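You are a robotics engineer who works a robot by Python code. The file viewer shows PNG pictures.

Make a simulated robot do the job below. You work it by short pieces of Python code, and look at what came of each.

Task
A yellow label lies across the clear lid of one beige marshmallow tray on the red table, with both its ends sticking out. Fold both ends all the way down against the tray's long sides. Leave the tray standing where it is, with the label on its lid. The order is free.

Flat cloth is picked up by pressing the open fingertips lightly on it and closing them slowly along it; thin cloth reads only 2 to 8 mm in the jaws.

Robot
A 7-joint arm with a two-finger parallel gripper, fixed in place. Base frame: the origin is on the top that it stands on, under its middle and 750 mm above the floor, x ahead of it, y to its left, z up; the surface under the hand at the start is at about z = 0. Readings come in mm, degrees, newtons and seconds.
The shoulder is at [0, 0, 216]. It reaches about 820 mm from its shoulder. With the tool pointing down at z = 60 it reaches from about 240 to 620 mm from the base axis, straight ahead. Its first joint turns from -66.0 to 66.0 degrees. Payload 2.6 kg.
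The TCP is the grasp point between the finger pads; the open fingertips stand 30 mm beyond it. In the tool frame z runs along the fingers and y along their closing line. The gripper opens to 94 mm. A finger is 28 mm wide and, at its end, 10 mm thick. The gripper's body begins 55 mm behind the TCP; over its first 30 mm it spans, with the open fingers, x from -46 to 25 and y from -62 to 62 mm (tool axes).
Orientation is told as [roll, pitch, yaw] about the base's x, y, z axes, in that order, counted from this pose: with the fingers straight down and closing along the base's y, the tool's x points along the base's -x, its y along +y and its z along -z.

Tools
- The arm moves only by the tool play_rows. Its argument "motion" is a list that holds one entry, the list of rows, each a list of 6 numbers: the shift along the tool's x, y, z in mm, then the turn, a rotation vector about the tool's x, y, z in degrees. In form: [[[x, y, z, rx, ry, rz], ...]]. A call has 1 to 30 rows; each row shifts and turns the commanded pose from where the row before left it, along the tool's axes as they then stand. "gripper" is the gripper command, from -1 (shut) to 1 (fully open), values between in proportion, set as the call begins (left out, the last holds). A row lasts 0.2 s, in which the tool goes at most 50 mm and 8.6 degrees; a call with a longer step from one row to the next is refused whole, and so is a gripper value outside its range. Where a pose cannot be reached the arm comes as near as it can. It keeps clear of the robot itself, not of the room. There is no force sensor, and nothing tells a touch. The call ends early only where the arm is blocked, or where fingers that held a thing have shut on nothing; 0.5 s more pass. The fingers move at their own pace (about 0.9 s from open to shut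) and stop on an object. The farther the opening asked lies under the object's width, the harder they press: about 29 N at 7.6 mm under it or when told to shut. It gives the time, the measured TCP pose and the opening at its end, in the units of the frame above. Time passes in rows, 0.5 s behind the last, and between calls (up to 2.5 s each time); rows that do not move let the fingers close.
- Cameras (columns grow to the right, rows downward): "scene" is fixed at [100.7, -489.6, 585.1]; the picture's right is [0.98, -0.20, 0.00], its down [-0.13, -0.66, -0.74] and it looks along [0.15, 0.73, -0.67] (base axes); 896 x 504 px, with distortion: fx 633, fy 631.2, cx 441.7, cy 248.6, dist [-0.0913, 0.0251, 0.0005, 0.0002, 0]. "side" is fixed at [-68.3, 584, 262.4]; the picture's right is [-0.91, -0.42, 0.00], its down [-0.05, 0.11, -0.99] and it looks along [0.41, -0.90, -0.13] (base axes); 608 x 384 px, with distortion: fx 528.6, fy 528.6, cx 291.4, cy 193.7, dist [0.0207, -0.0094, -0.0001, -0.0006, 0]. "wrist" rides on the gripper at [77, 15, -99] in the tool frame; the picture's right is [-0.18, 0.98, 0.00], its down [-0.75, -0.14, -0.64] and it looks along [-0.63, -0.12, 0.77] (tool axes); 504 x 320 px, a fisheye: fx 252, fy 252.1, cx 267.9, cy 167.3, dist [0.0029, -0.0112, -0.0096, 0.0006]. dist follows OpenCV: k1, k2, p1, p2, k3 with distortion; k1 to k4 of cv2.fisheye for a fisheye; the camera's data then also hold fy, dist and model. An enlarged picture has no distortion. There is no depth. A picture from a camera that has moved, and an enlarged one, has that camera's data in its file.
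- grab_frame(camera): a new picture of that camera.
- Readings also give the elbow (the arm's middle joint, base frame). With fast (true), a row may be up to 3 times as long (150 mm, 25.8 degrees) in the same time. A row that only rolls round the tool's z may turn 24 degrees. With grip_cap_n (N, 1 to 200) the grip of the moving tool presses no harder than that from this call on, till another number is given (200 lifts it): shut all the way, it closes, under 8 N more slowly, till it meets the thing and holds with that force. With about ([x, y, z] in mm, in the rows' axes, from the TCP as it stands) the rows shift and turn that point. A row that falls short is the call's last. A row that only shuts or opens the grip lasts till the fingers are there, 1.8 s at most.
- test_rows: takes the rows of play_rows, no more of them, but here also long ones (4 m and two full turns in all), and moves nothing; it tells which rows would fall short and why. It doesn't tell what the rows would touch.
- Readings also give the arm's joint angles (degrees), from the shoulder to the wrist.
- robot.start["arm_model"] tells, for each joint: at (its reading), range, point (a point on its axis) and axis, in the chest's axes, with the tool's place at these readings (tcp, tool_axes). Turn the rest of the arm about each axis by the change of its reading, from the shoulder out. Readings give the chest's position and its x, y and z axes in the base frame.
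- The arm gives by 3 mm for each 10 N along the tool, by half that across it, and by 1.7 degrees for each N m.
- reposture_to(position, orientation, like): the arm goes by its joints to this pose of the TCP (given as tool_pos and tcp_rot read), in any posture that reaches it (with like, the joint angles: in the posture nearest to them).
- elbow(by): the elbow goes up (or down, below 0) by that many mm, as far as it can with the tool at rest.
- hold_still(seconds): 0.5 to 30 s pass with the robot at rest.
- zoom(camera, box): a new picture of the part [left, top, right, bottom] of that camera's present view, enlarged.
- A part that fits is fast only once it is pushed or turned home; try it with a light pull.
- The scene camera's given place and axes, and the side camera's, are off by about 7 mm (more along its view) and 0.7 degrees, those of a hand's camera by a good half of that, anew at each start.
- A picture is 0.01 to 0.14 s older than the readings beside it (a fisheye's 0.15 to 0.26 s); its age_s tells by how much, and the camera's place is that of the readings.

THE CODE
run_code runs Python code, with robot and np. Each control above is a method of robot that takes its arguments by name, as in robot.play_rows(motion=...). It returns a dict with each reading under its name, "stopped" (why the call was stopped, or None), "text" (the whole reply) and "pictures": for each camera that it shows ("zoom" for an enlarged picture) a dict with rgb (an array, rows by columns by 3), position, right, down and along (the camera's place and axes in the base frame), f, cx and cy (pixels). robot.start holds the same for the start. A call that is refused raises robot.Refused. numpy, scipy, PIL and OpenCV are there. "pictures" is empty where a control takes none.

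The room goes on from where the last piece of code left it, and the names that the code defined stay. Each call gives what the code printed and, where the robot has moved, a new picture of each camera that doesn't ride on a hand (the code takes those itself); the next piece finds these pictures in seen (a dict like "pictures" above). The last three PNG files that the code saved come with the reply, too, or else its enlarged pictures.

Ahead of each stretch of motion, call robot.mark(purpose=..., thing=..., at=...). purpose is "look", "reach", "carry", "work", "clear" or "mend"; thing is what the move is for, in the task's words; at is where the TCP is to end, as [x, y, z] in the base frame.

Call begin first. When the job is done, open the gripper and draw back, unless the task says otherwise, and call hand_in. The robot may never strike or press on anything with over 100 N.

Request:
begin()

```text
The code runs in /workdir/runs/start0.
time_s: 0.0
tool_pos: [337.8, 94.1, 199.0]
tcp_rot: [0.0, 0.0, 0.0]
width: 94.0
joint angles: [-14.7, 6.6, 0.9, 111.4, -20.4, 72.9, -4.7]
elbow: [61.2, 16.4, 520.9]
chest position: [0.6, -0.8, 216.5]
chest axes: [[1.0, -0.0002, 0.0], [0.0002, 1.0, 0.0], [0.0, 0.0, 1.0]]
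at 0 s; pictures: scene, side
```

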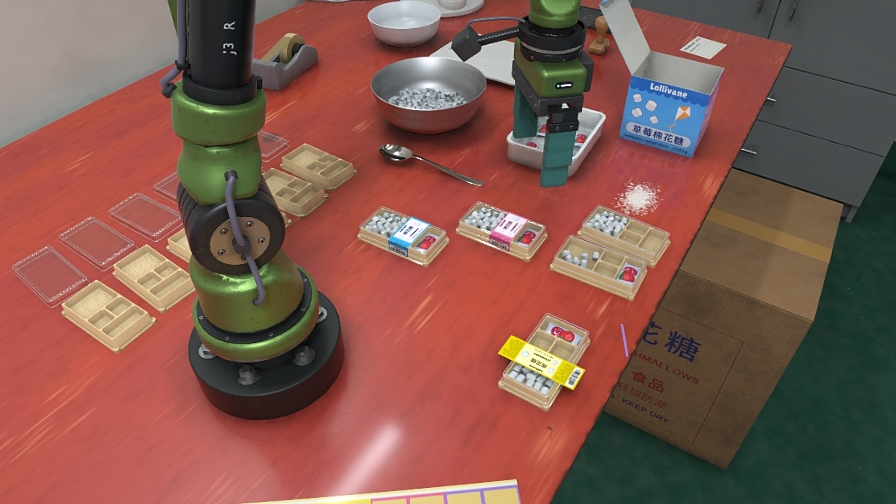

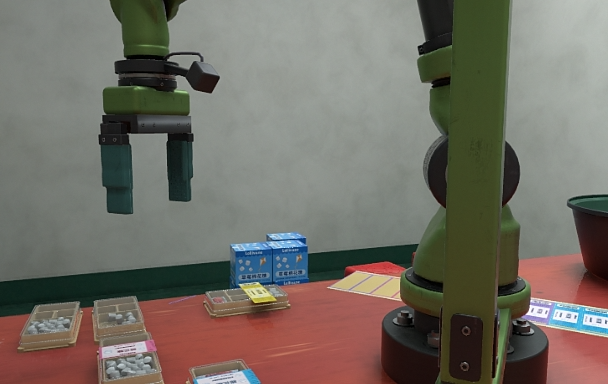

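```python
from PIL import Image
import cv2
print(robot.start.keys())
print(robot.start['arm_model'])
z1=robot.zoom(camera='scene',box=[480,300,620,420])
z2=robot.zoom(camera='side',box=[195,265,305,335])
w=robot.grab_frame(camera='wrist')
for z in (z1,z2,w):
    print(z['text'])
    for k,p in z['pictures'].items():
        print(k,{a:(b if a!='rgb' else b.shape) for a,b in p.items()})
Image.fromarray(z1['pictures']['zoom']['rgb']).save('z1.png')
Image.fromarray(z2['pictures']['zoom']['rgb']).save('z2.png')
Image.fromarray(w['pictures']['wrist']['rgb']).save('w.png')
```

```text
dict_keys(['stopped', 'text', 'time_s', 'tool_pos', 'tcp_rot', 'width', 'joint angles', 'elbow', 'chest position', 'chest axes', 'pictures', 'arm_model'])
{'at': [-14.65, 6.65, 0.88, 111.41, -20.4, 72.93, -4.68], 'range': [[-64.0, 64.0], [-84.0, 118.0], [-147.0, 147.0], [2.0, 147.0], [-164.0, 164.0], [-164.0, 164.0], [-172.0, 172.0]], 'point': [[0.0, 0.0, -116.0], [0.0, 0.0, 0.0], [10.4, 2.7, 92.4], [61.3, 16.5, 304.7], [158.3, 43.4, 282.6], [337.4, 93.4, 183.4], [337.4, 93.4, 118.4]], 'axis': [[0.0, 0.0, -1.0], [-0.253, 0.9675, 0.0], [0.112, 0.0293, 0.9933], [-0.2677, 0.9635, 0.0018], [0.8501, 0.2371, -0.4703], [0.071, 0.863, -0.5002], [0.0, -0.0001, -1.0]], 'slides': [False, False, False, False, False, False, False], 'tcp': [337.5, 93.4, -16.6], 'tool_axes': [[-1.0, 0.0003, 0.0], [0.0003, 1.0, -0.0001], [0.0, -0.0001, -1.0]]}
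4.13 times; it has an f, cx and cy of its own
zoom {'position': array([ 100.7, -489.6,  585.1]), 'right': array([ 0.9797, -0.2004,  0.    ]), 'down': array([-0.1345, -0.6577, -0.7411]), 'along': array([ 0.1485,  0.7261, -0.6713]), 'f': 2612.5, 'cx': -4.2, 'cy': -213.1, 'age_s': 0.057, 'rgb': (506, 896, 3)}
5.50 times; it has an f, cx and cy of its own
zoom {'position': array([-68.3, 584. , 262.4]), 'right': array([-0.9089, -0.417 ,  0.    ]), 'down': array([-0.0524,  0.1143, -0.9921]), 'along': array([ 0.4137, -0.9017, -0.1258]), 'f': 2905.4, 'cx': 531.2, 'cy': -391.5, 'age_s': 0.043, 'rgb': (384, 608, 3)}
taken
wrist {'position': array([261. , 108.6, 298.8]), 'right': array([ 1.837e-01,  9.830e-01, -7.000e-04]), 'down': array([ 0.7538, -0.1404,  0.6419]), 'along': array([ 0.6309, -0.1184, -0.7668]), 'f': 252.0, 'cx': 267.9, 'cy': 167.3, 'fy': 252.1, 'dist': array([ 0.0029, -0.0112, -0.0096,  0.0006]), 'model': 'fisheye', 'age_s': 0.221, 'rgb': (320, 504, 3)}
at 0 s; pictures: z1.png, z2.png, w.png
```

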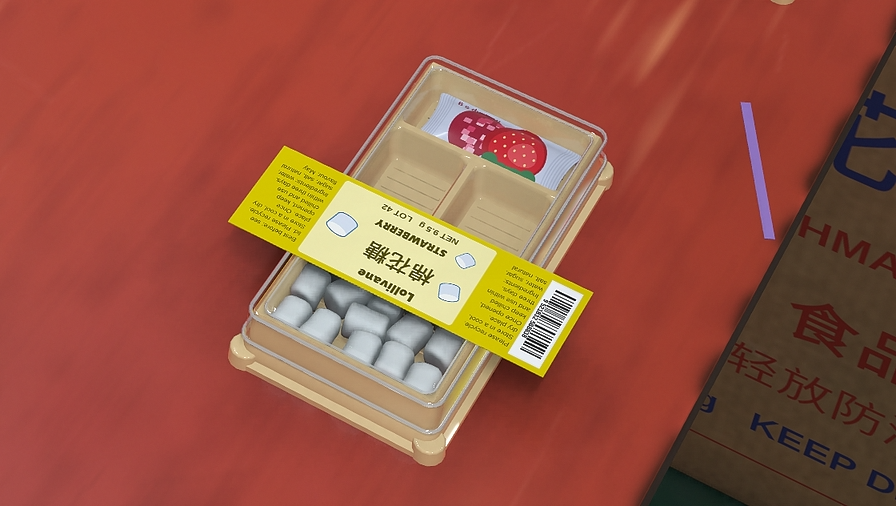

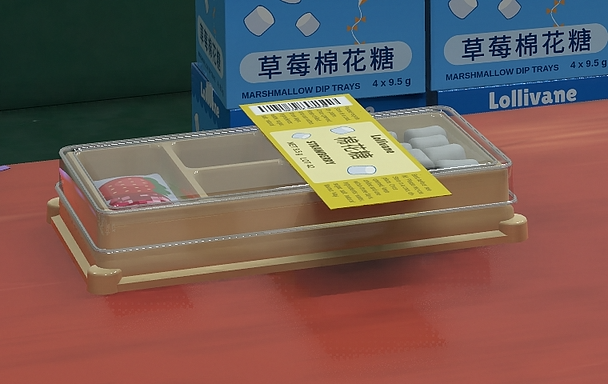

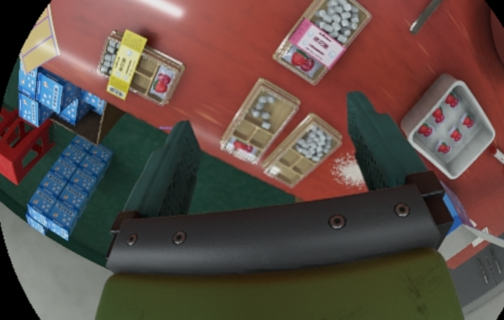

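```python
z3=robot.zoom(camera='scene',box=[350,185,560,285])
z4=robot.zoom(camera='wrist',box=[85,15,205,115])
z5=robot.zoom(camera='scene',box=[490,325,600,410])
for z in (z3,z4,z5):
    print(z['text'])
    for k,p in z['pictures'].items():
        print(k,{a:(b if a!='rgb' else b.shape) for a,b in p.items()})
Image.fromarray(z3['pictures']['zoom']['rgb']).save('z3.png')
Image.fromarray(z4['pictures']['zoom']['rgb']).resize((1008,640),Image.LANCZOS).save('z4.png')
Image.fromarray(z5['pictures']['zoom']['rgb']).save('z5.png')
```

```text
4.25 times; it has an f, cx and cy of its own
zoom {'position': array([ 100.7, -489.6,  585.1]), 'right': array([ 0.9797, -0.2004,  0.    ]), 'down': array([-0.1345, -0.6577, -0.7411]), 'along': array([ 0.1485,  0.7261, -0.6713]), 'f': 2691.3, 'cx': 390.9, 'cy': 311.0, 'age_s': 0.057, 'rgb': (506, 896, 3)}
2.40 times; it has an f, cx and cy of its own
zoom {'position': array([261. , 108.6, 298.8]), 'right': array([ 1.837e-01,  9.830e-01, -7.000e-04]), 'down': array([ 0.7538, -0.1404,  0.6419]), 'along': array([ 0.6309, -0.1184, -0.7668]), 'f': 604.6, 'cx': 660.1, 'cy': 591.7, 'age_s': 0.221, 'rgb': (504, 504, 3)}
5.82 times; it has an f, cx and cy of its own
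zoom {'position': array([ 100.7, -489.6,  585.1]), 'right': array([ 0.9797, -0.2004,  0.    ]), 'down': array([-0.1345, -0.6577, -0.7411]), 'along': array([ 0.1485,  0.7261, -0.6713]), 'f': 3685.1, 'cx': -159.0, 'cy': -447.1, 'age_s': 0.057, 'rgb': (506, 896, 3)}
at 0 s; pictures: z3.png, z4.png, z5.png
```

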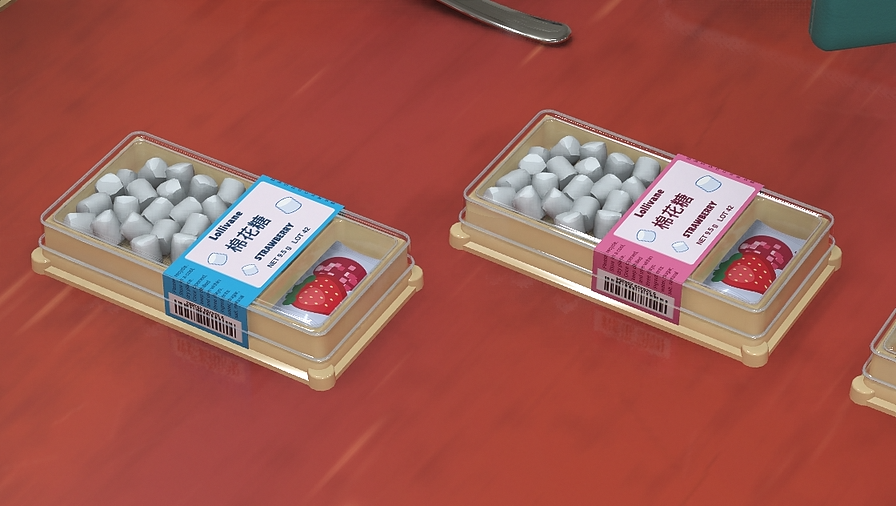

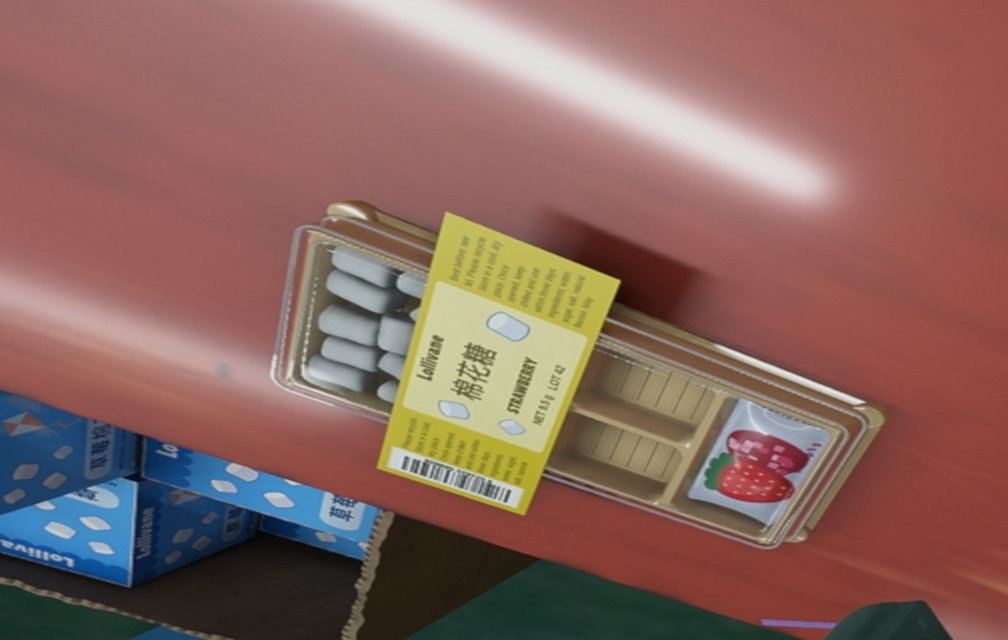

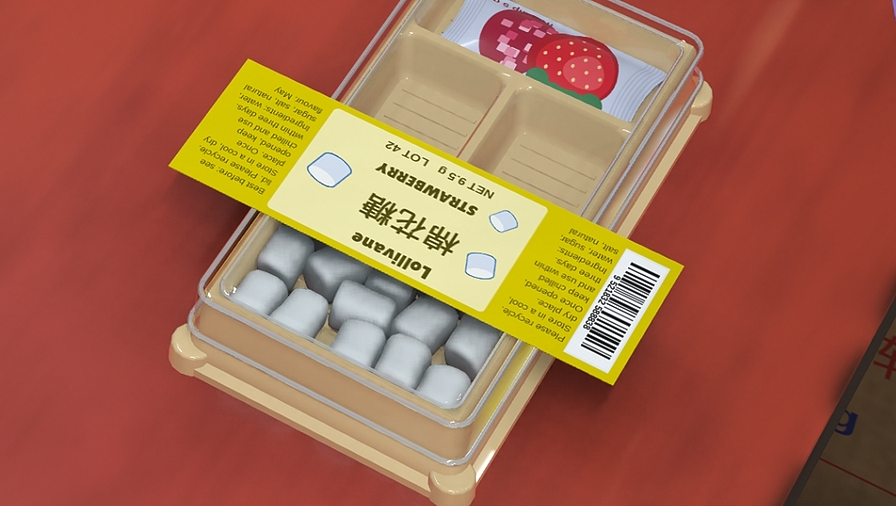

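```python
np.set_printoptions(precision=2,suppress=True)
P1=z1['pictures']['zoom'];P2=z2['pictures']['zoom'];P3=z3['pictures']['zoom'];P4=z4['pictures']['zoom'];P5=z5['pictures']['zoom']
def ray(p,u,v):
    d=np.array(p['along'])+np.array(p['right'])*(u-p['cx'])/p['f']+np.array(p['down'])*(v-p['cy'])/p['f']
    return np.array(p['position'],float),d/np.linalg.norm(d)
def onz(p,u,v,z):
    o,d=ray(p,u,v);return o+d*(z-o[2])/d[2]
def proj(p,X):
    d=np.array(X)-p['position'];a=d@p['along']
    return np.stack([p['cx']+p['f']*(d@p['right'])/a,p['cy']+p['f']*(d@p['down'])/a],-1)
def tri(rs):
    A=np.zeros((3,3));b=np.zeros(3)
    for o,d in rs:
        M=np.eye(3)-np.outer(d,d);A+=M;b+=M@o
    X=np.linalg.solve(A,b)
    return X,[round(float(np.linalg.norm(np.cross(X-o,d))),1) for o,d in rs]
c1=dict(A=(285,145),B=(228,222),C=(543,377),D=(594,290))
c2=dict(A=(330,208),B=(451,193),C=(352,96),D=(240,104))
c4={k:(u/2,v*504/640) for k,(u,v) in dict(A=(620,281),B=(446,212),C=(377,467),D=(526,515)).items()}
for k in 'ABCD':
    print(k,tri([ray(P1,*c1[k]),ray(P2,*c2[k]),ray(P4,*c4[k])]),tri([ray(P1,*c1[k]),ray(P4,*c4[k])]),tri([ray(P1,*c1[k]),ray(P2,*c2[k])]))
for z in (20,25,30):
  for P,c in ((P1,c1),(P2,c2),(P4,c4)):
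    X=np.array([onz(P,*c[k],z) for k in 'ABCD'])
    print(z,X.mean(0),[round(np.linalg.norm(X[i]-X[(i+1)%4]),1) for i in range(4)],np.degrees(np.arctan2(*((X[0]+X[1]-X[2]-X[3])[1::-1]))))
```

```text
A (array([275.28, -38.89,  18.46]), [0.7, 2.0, 2.0]) (array([276.25, -37.93,  16.33]), [0.0, 0.0]) (array([274.81, -40.7 ,  19.45]), [0.5, 0.5])
B (array([252.59, -61.91,  18.33]), [0.6, 2.2, 2.2]) (array([253.51, -60.97,  16.14]), [0.2, 0.2]) (array([251.99, -63.73,  19.5 ]), [0.4, 0.4])
C (array([ 318.06, -127.47,   18.06]), [1.2, 3.3, 2.8]) (array([ 319.9 , -126.18,   15.96]), [0.2, 0.2]) (array([ 317.08, -129.46,   19.66]), [1.6, 1.6])
D (array([ 340.96, -104.07,   18.91]), [1.2, 3.2, 3.0]) (array([ 342.84, -102.79,   16.23]), [0.3, 0.3]) (array([ 340.15, -106.41,   20.54]), [1.1, 1.1])
20 [296.87 -84.69  20.  ] [np.float64(32.4), np.float64(92.8), np.float64(32.8), np.float64(92.6)] 135.73258255528873
20 [294.31 -83.51  20.  ] [np.float64(32.4), np.float64(90.4), np.float64(32.1), np.float64(94.4)] 134.29334756393328
20 [297.55 -79.34  20.  ] [np.float64(31.8), np.float64(91.3), np.float64(32.1), np.float64(91.4)] 135.56828761254326
25 [295.13 -88.27  25.  ] [np.float64(32.1), np.float64(91.9), np.float64(32.5), np.float64(91.8)] 135.7325825552887
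25 [286.83 -69.74  25.  ] [np.float64(31.7), np.float64(88.6), np.float64(31.5), np.float64(92.5)] 134.29334756393328
25 [296.89 -75.97  25.  ] [np.float64(31.2), np.float64(89.7), np.float64(31.6), np.float64(89.7)] 135.56828761254326
30 [293.39 -91.85  30.  ] [np.float64(31.8), np.float64(91.1), np.float64(32.2), np.float64(90.9)] 135.73258255528873
30 [279.35 -55.97  30.  ] [np.float64(31.1), np.float64(86.7), np.float64(30.8), np.float64(90.5)] 134.29334756393334
30 [296.24 -72.6   30.  ] [np.float64(30.6), np.float64(88.0), np.float64(31.0), np.float64(88.1)] 135.56828761254326
at 0 s; pictures: none, as the robot has not moved
```

```python
def crop(P,box,s,name):
    im=Image.fromarray(P['rgb']).crop(box);im=im.resize((im.width*s,im.height*s),Image.BICUBIC);im.save(name)
crop(P5,(150,230,550,506),3,'a.png')
crop(P2,(30,120,290,310),4,'b.png')
crop(P2,(300,90,560,280),4,'c.png')
```

```text
at 0 s; pictures: a.png, b.png, c.png
```

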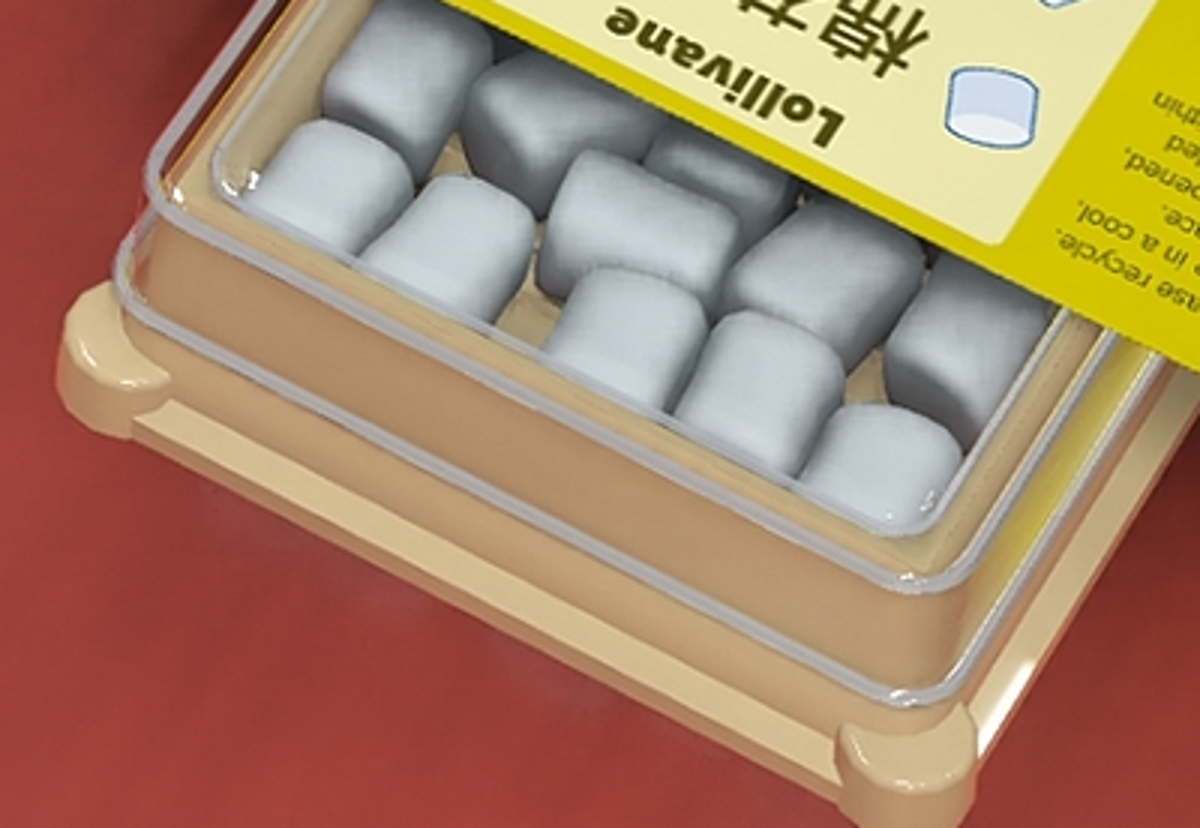

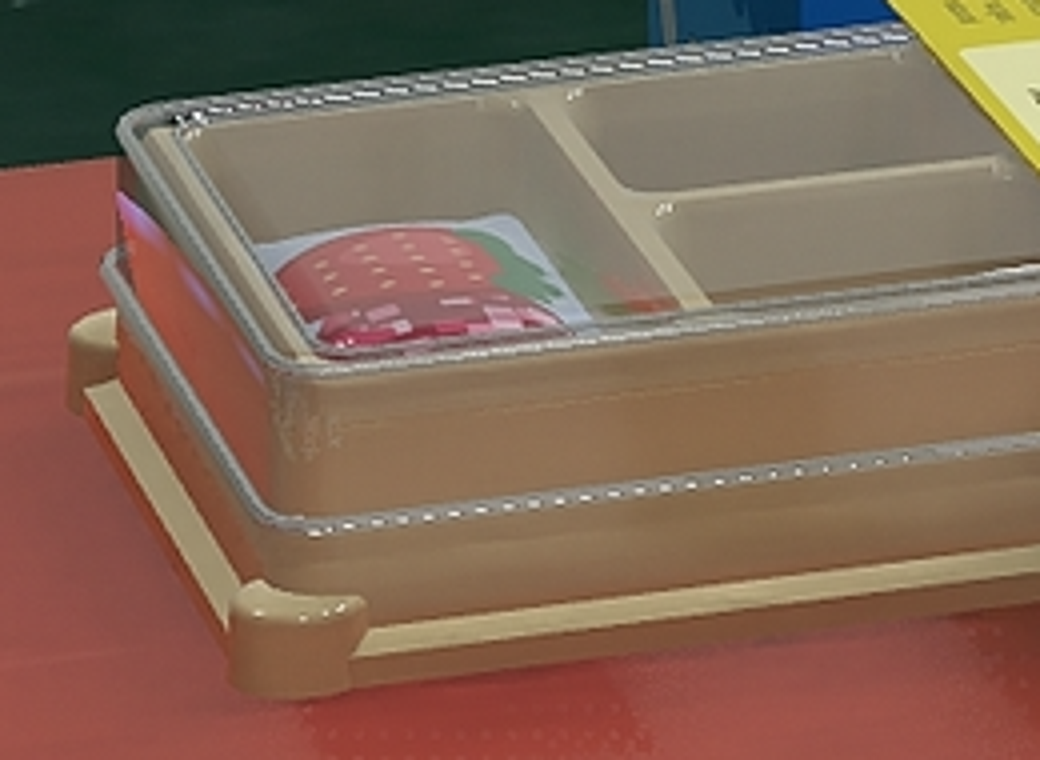

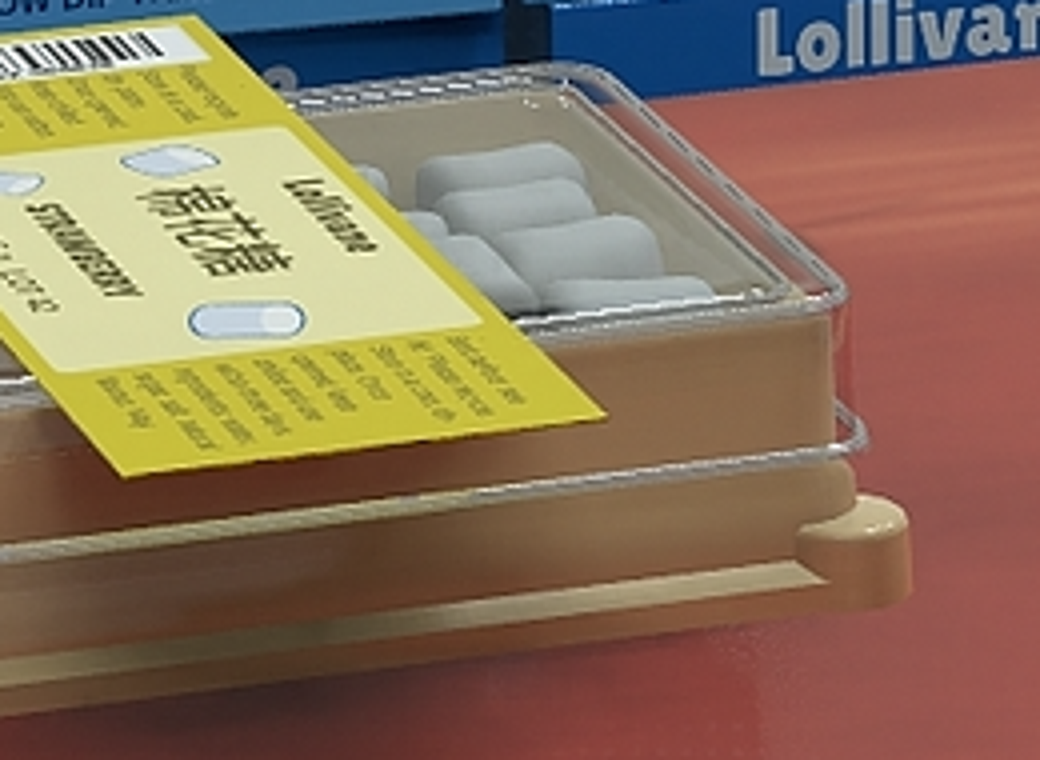

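```python
def rect(P,c,yaw,z,half=(70,60),s=8):
    # picture x = along the label (tool y), picture y(up) = along the tray
    a=np.radians(yaw);ey=np.array([-np.sin(a),np.cos(a),0]);ex=np.array([np.cos(a),np.sin(a),0])
    U,V=np.meshgrid(np.arange(-half[1],half[1],1/s),np.arange(-half[0],half[0],1/s))
    X=np.array([c[0],c[1],z])+U[...,None]*ey+V[...,None]*ex
    uv=projg(P,X).astype(np.float32)
    im=cv2.remap(P['rgb'],uv[...,0],uv[...,1],cv2.INTER_CUBIC)
    im=np.ascontiguousarray(im)
    for t in range(-half[1]//10*10,half[1],10):
        x=int((t+half[1])*s);cv2.line(im,(x,0),(x,12),(255,255,255),1);cv2.putText(im,str(t),(x-10,26),0,0.4,(255,255,255))
    for t in range(-half[0]//10*10,half[0],10):
        y=int((t+half[0])*s);cv2.line(im,(0,y),(12,y),(255,255,255),1);cv2.putText(im,str(t),(14,y+4),0,0.4,(255,255,255))
    return im
def projg(P,X):
    if P.get('model')=='fisheye':
        d=np.array(X)-P['position'];x=d@P['right'];y=d@P['down'];z=d@P['along']
        r=np.hypot(x,y);th=np.arctan2(r,z);k=P['dist']
        td=th*(1+k[0]*th**2+k[1]*th**4+k[2]*th**6+k[3]*th**8)
        return np.stack([P['cx']+P['f']*td*x/r,P['cy']+P['fy']*td*y/r],-1)
    return proj(P,X)
Image.fromarray(rect(P1,(296.7,-85.0),45.7,20.5,half=(80,60),s=7)).save('a.png')
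Image.fromarray(rect(P4,(297.5,-79.0),45.6,20.5,half=(80,60),s=7)).save('b.png')
from scipy.spatial.transform import Rotation as Rot
R0=np.diag([-1.,1,-1])
def Rof(rpy): return Rot.from_euler('xyz',rpy,degrees=True).as_matrix()@R0
def rows_for(poses,p,R):
    rows=[]
    for q,Q in poses:
        rows.append([float(v) for v in np.r_[R.T@(np.array(q)-p),Rot.from_matrix(R.T@Q).as_rotvec(degrees=True)]])
        p,R=np.array(q,float),Q
    return rows
p0=np.array(robot.start['tool_pos']);p1=np.array([297.,-82,80])
n=9
ss=[(1-np.cos(np.pi*(i+1)/n))/2 for i in range(n)]
poses=[(p0+(p1-p0)*np.array([s,s,s**1.4]),Rof([0,0,45.6*s])) for s in ss]
rows=rows_for(poses,p0,Rof([0,0,0]))
print(np.array(rows),[np.linalg.norm(r[:3]) for r in rows])
print(robot.test_rows(motion=[rows])['text'])
```

```text
[[  1.23  -5.31   0.88   0.     0.    -1.38]
 [  3.91 -15.2    5.02   0.     0.    -3.96]
 [  7.58 -22.82  11.19   0.     0.    -6.07]
 [ 12.21 -26.85  17.44   0.     0.    -7.44]
 [ 16.58 -26.65  21.9    0.     0.    -7.92]
 [ 18.88 -22.66  23.13   0.     0.    -7.44]
 [ 17.66 -16.32  20.43   0.     0.    -6.07]
 [ 12.59  -9.38  14.03   0.     0.    -3.96]
 [  4.59  -2.95   4.99   0.     0.    -1.38]] [np.float64(5.5219947469285895), np.float64(16.476848076422932), np.float64(26.520382318286416), np.float64(34.26563237621069), np.float64(38.27300266414102), np.float64(37.48097026730494), np.float64(31.55283825096594), np.float64(21.050311805559886), np.float64(7.391998201049267)]
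every row is in reach
at 0 s; pictures: scene, side, a.png, b.png
```

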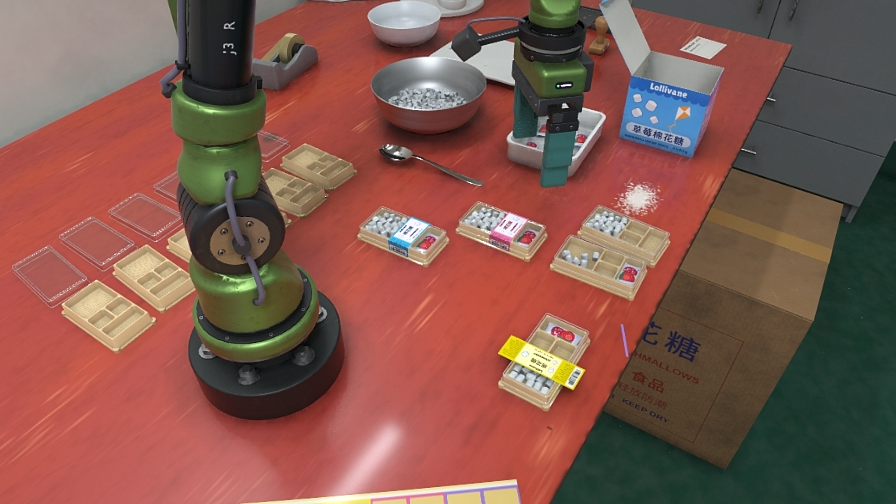

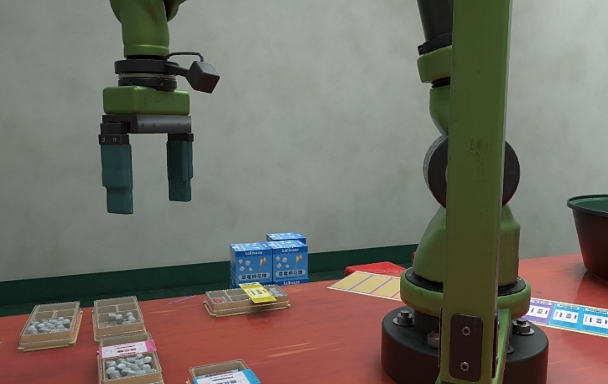

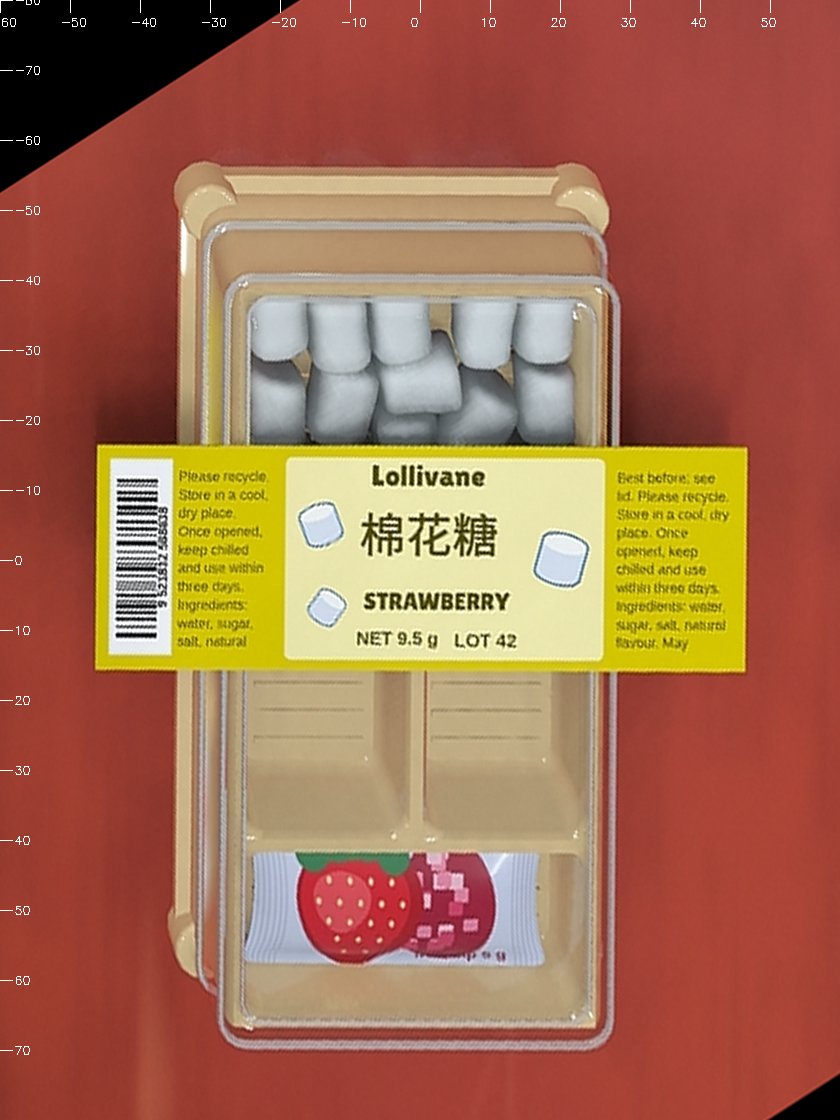

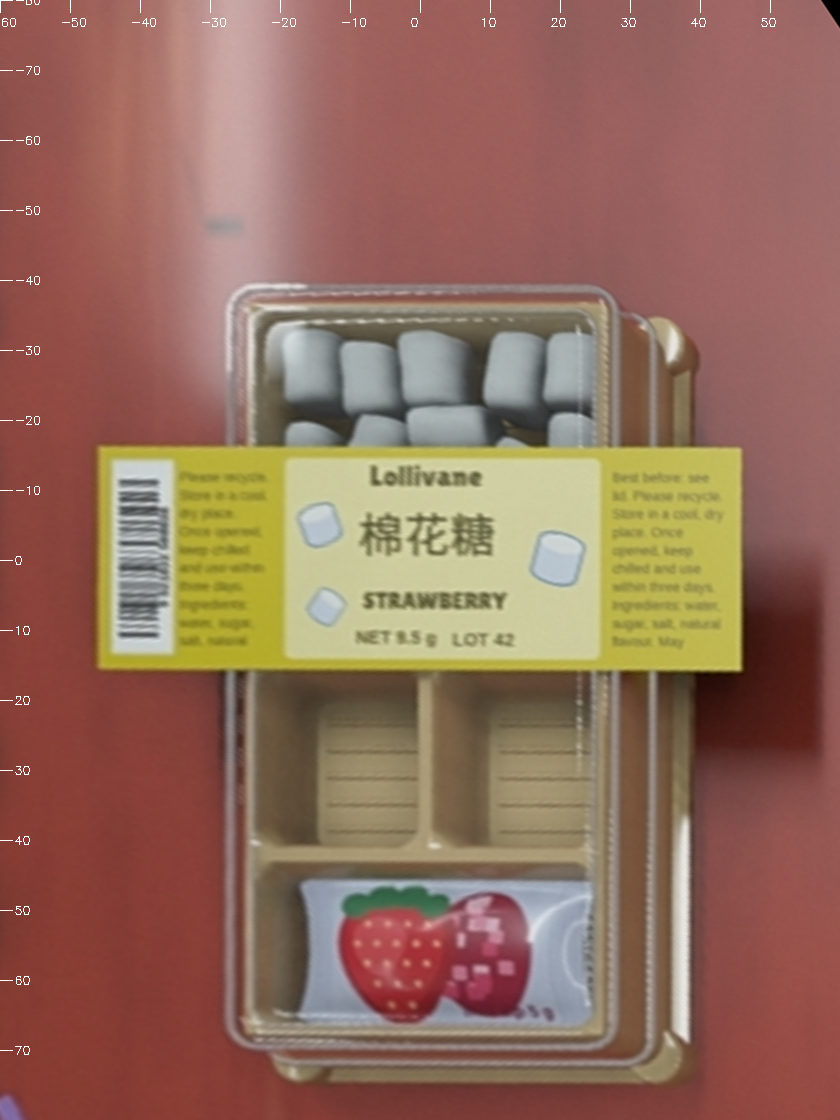

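```python
p0=np.array(robot.start['tool_pos']);p1=np.array([297.2,-81.5,75])
n=10
ss=[(1-np.cos(np.pi*(i+1)/n))/2 for i in range(n)]
poses=[(p0+(p1-p0)*np.array([1-(1-s)**1.3,1-(1-s)**1.3,s**1.3]),Rof([0,0,45.8*(1-(1-s)**1.1)])) for s in ss]
rows=rows_for(poses,p0,Rof([0,0,0]))
print(np.array(rows)[:,5])
robot.mark(purpose='reach',thing='yellow label on the marshmallow tray',at=[float(v) for v in p1])
r=robot.play_rows(motion=[rows],gripper=2*64/94-1)
print(r['text'])
cmd_p,cmd_R=poses[-1]
w1=robot.grab_frame(camera='wrist')['pictures']['wrist']
Image.fromarray(w1['rgb']).resize((1260,800),Image.BICUBIC).save('a.png')
S1=robot.zoom(camera='scene',box=[470,290,630,420])['pictures']['zoom']
T1=robot.zoom(camera='side',box=[185,235,315,325])['pictures']['zoom']
Image.fromarray(S1['rgb']).save('b.png');Image.fromarray(T1['rgb']).resize((1216,768),Image.BICUBIC).save('c.png')
```

```text
[-1.23 -3.56 -5.48 -6.8  -7.37 -7.14 -6.17 -4.6  -2.68 -0.77]
time_s: 2.4
tool_pos: [297.2, -81.1, 74.8]
tcp_rot: [0.0, 0.1, 45.7]
width: 63.7
joint angles: [8.2, 14.5, -7.8, 129.7, -7.6, 41.8, -74.7]
elbow: [99.7, -20.4, 510.1]
joints allow a turn about the tool's z of: [360.0, -120.0]
chest position: [0.6, -0.8, 216.5]
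chest axes: [[1.0, 0.0, 0.0], [0.0, 1.0, 0.0], [0.0, 0.0, 1.0]]
at 2 s; pictures: scene, side, a.png, b.png, c.png
```

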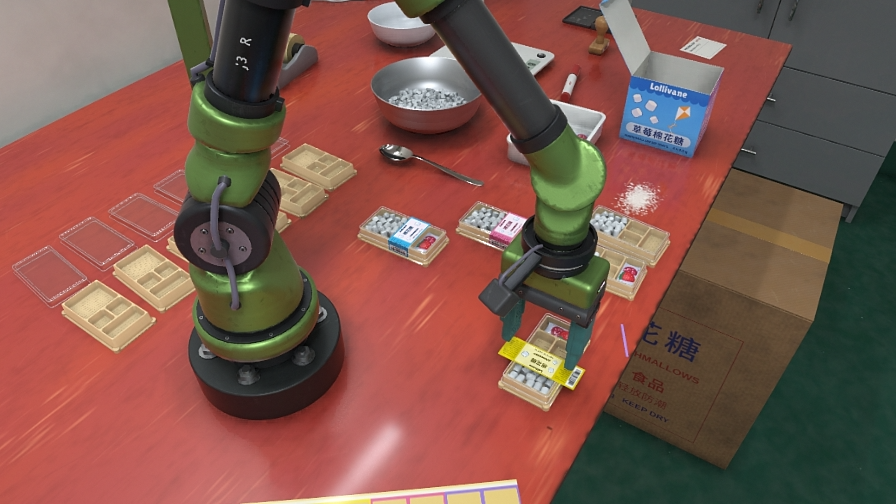

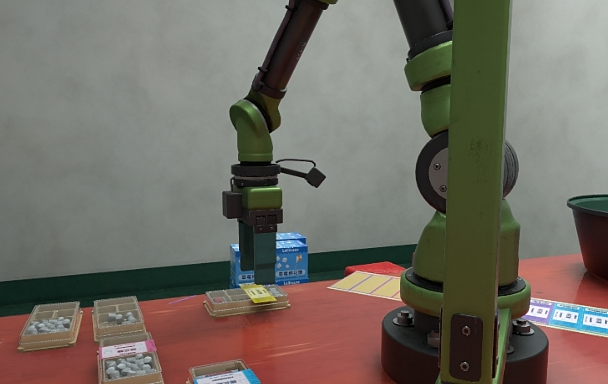

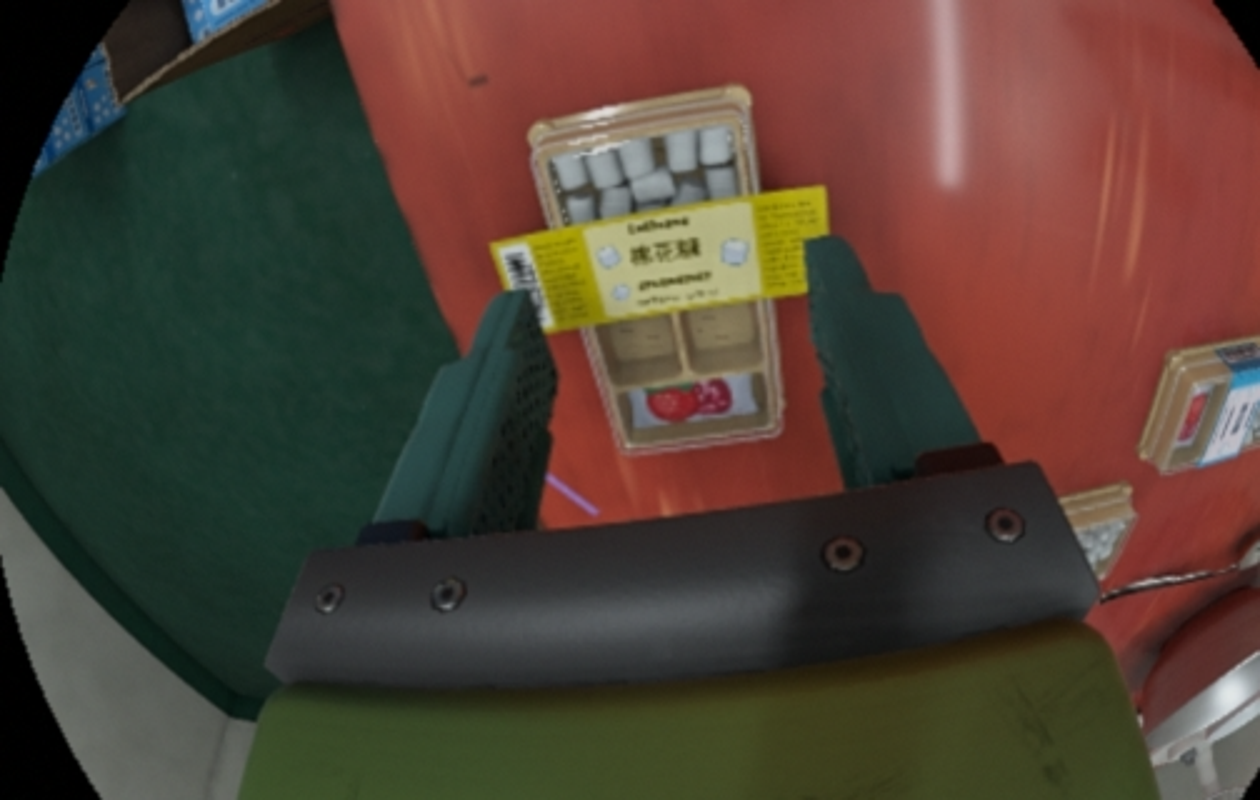

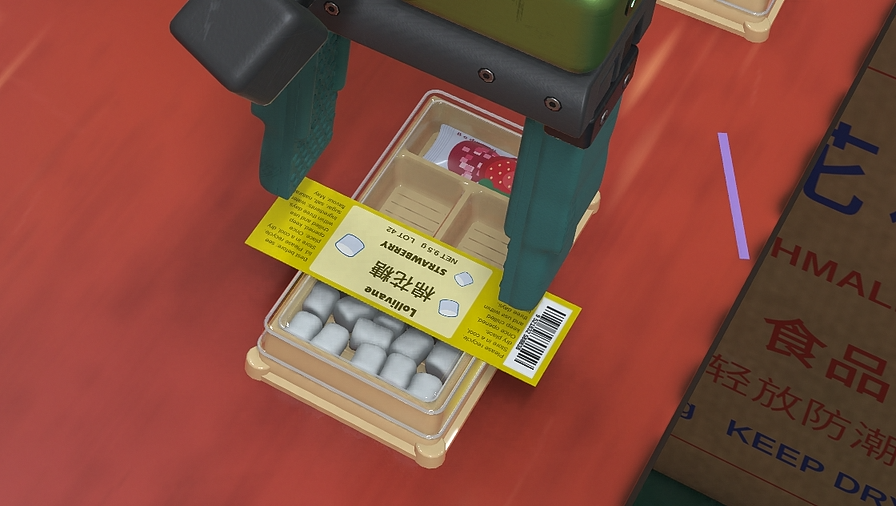

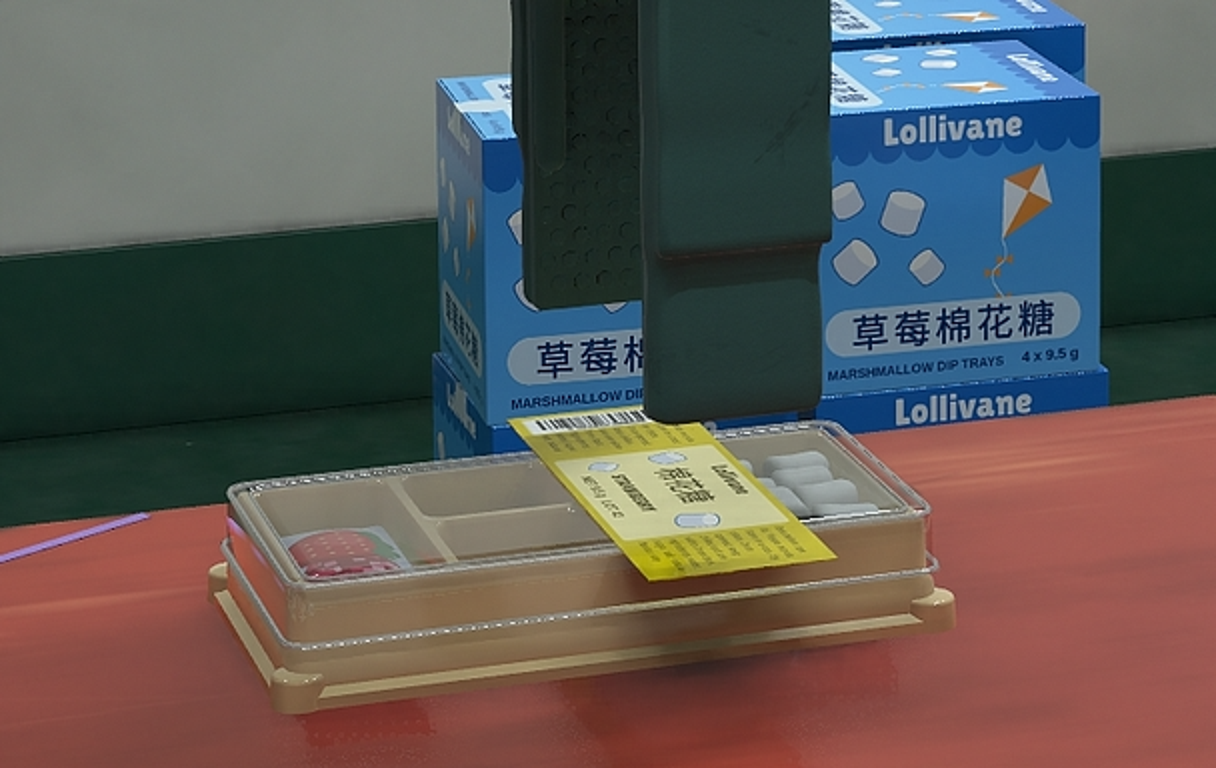

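```python
W1=robot.zoom(camera='wrist',box=[175,25,355,205])['pictures']['zoom']
print({a:(b if a!='rgb' else b.shape) for a,b in W1.items()})
def overlay(P,r,s,name,box=None,extra=None):
    im=cv2.resize(P['rgb'],None,fx=s,fy=s,interpolation=cv2.INTER_CUBIC)
    im=(255*(im/255.)**0.7).astype(np.uint8)
    p=np.array(r['tool_pos']);R=Rof(r['tcp_rot']);w=r['width']/2
    def line(a,b,c):
        a=(projg(P,a)+.5)*s-.5;b=(projg(P,b)+.5)*s-.5
        cv2.line(im,tuple(int(v*16) for v in a),tuple(int(v*16) for v in b),c,1,cv2.LINE_AA,4)
    for sg in (1,-1):
        pts=[p+R@np.array([x,sg*y,30]) for x,y in ((14,w),(14,w+10),(-14,w+10),(-14,w))]
        for i in range(4):
            line(pts[i],pts[(i+1)%4],(255,0,255));line(pts[i],pts[i]-R[:,2]*15,(255,0,255))
    if extra is not None:
        for i in range(len(extra)): line(extra[i],extra[(i+1)%len(extra)],(0,0,255))
    if box: im=im[box[1]*s:box[3]*s,box[0]*s:box[2]*s]
    Image.fromarray(im).save(name)
def lab(c,yaw,z,L=92.6,Wd=32):
    a=np.radians(yaw);ey=np.array([-np.sin(a),np.cos(a),0]);ex=np.array([np.cos(a),np.sin(a),0])
    return np.array([np.array([c[0],c[1],z])+i*L/2*ey+j*Wd/2*ex for i,j in ((1,1),(1,-1),(-1,-1),(-1,1))])
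E=lab(r['tool_pos'],45.7,20.5)
overlay(W1,r,2,'a.png',extra=E);overlay(S1,r,3,'b.png',(220,110,620,410),extra=E);overlay(T1,r,4,'c.png',(220,100,480,330),extra=E)
```

```text
{'position': array([ 232.4, -126.7,  174.2]), 'right': array([-0.57,  0.82, -0.  ]), 'down': array([0.63, 0.44, 0.64]), 'along': array([ 0.53,  0.37, -0.77]), 'f': 595.6, 'cx': 260.9, 'cy': 404.6, 'age_s': 0.225, 'rgb': (504, 504, 3)}
at 2 s; pictures: a.png, b.png, c.png
```

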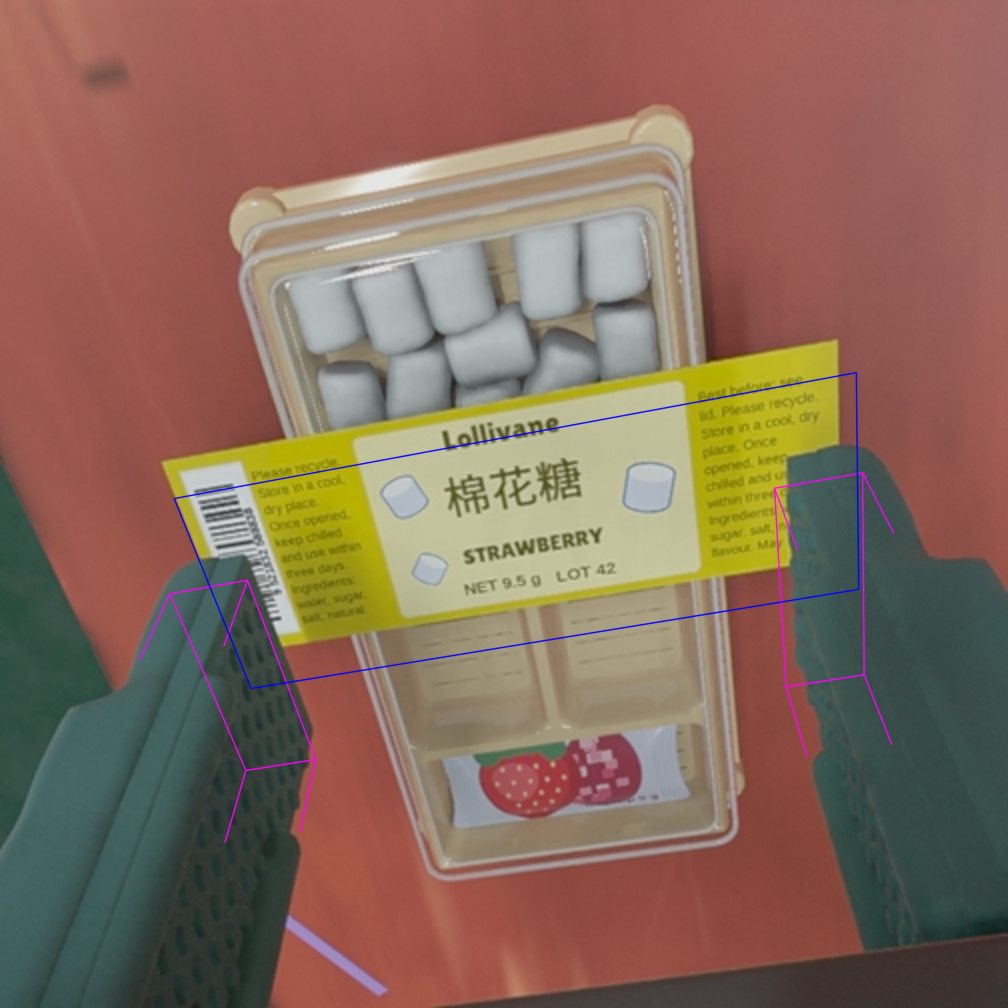

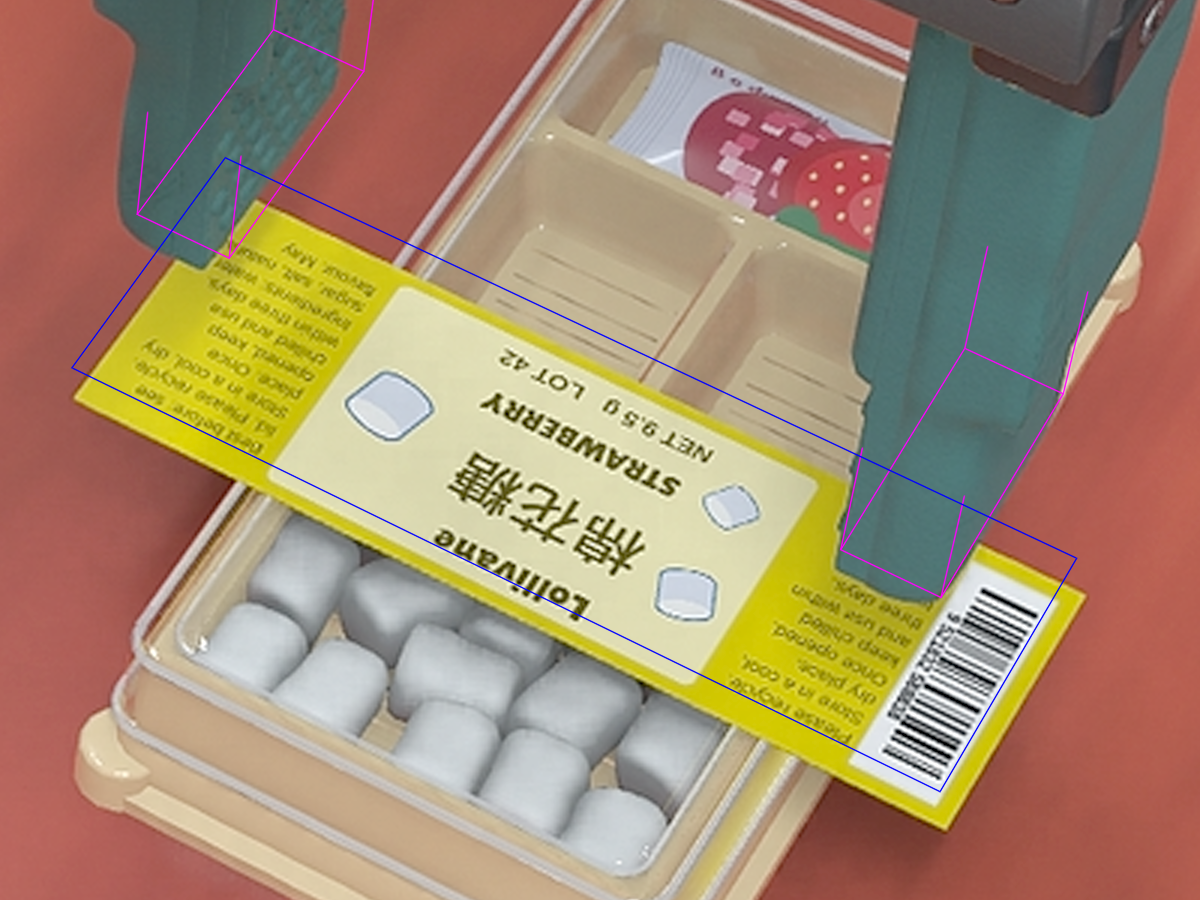

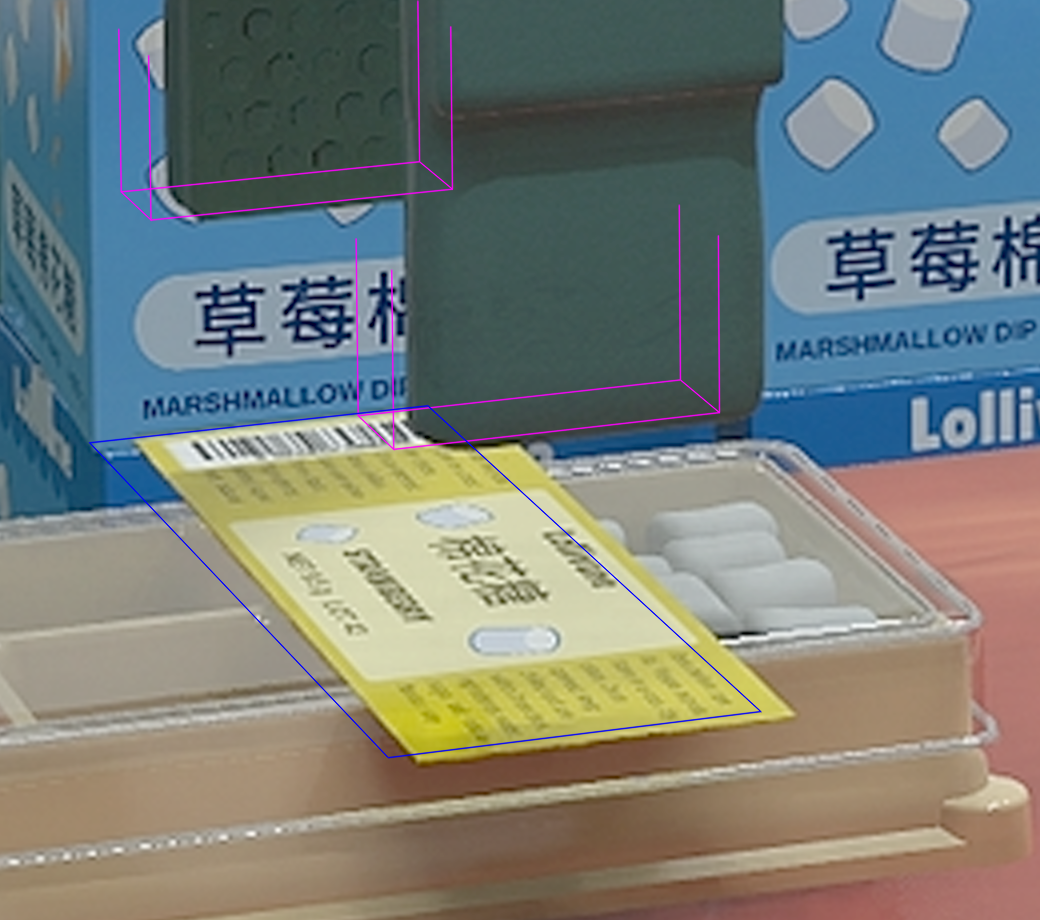

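```python
c=r['tool_pos']
def grid(im,half,s,xs,ys):
    im=(255*(im/255.)**0.7).astype(np.uint8)
    for x in xs: cv2.line(im,(int((x+half[1])*s),30),(int((x+half[1])*s),im.shape[0]),(255,0,255),1)
    for y in ys: cv2.line(im,(30,int((y+half[0])*s)),(im.shape[1],int((y+half[0])*s)),(255,0,255),1)
    return im
h=(25,60)
for P,nm in ((W1,'a.png'),(S1,'b.png'),(T1,'c.png')):
    a=grid(rect(P,c,45.7,44.8,half=h,s=10),h,10,(-41.85,-31.85,31.85,41.85),(-14,14))
    b=grid(rect(P,c,45.7,20.5,half=h,s=10),h,10,(-46.3,-28.2,28.2,46.3),(-16,16))
    Image.fromarray(np.vstack([a,b])).save(nm)
```

```text
at 2 s; pictures: a.png, b.png, c.png
```

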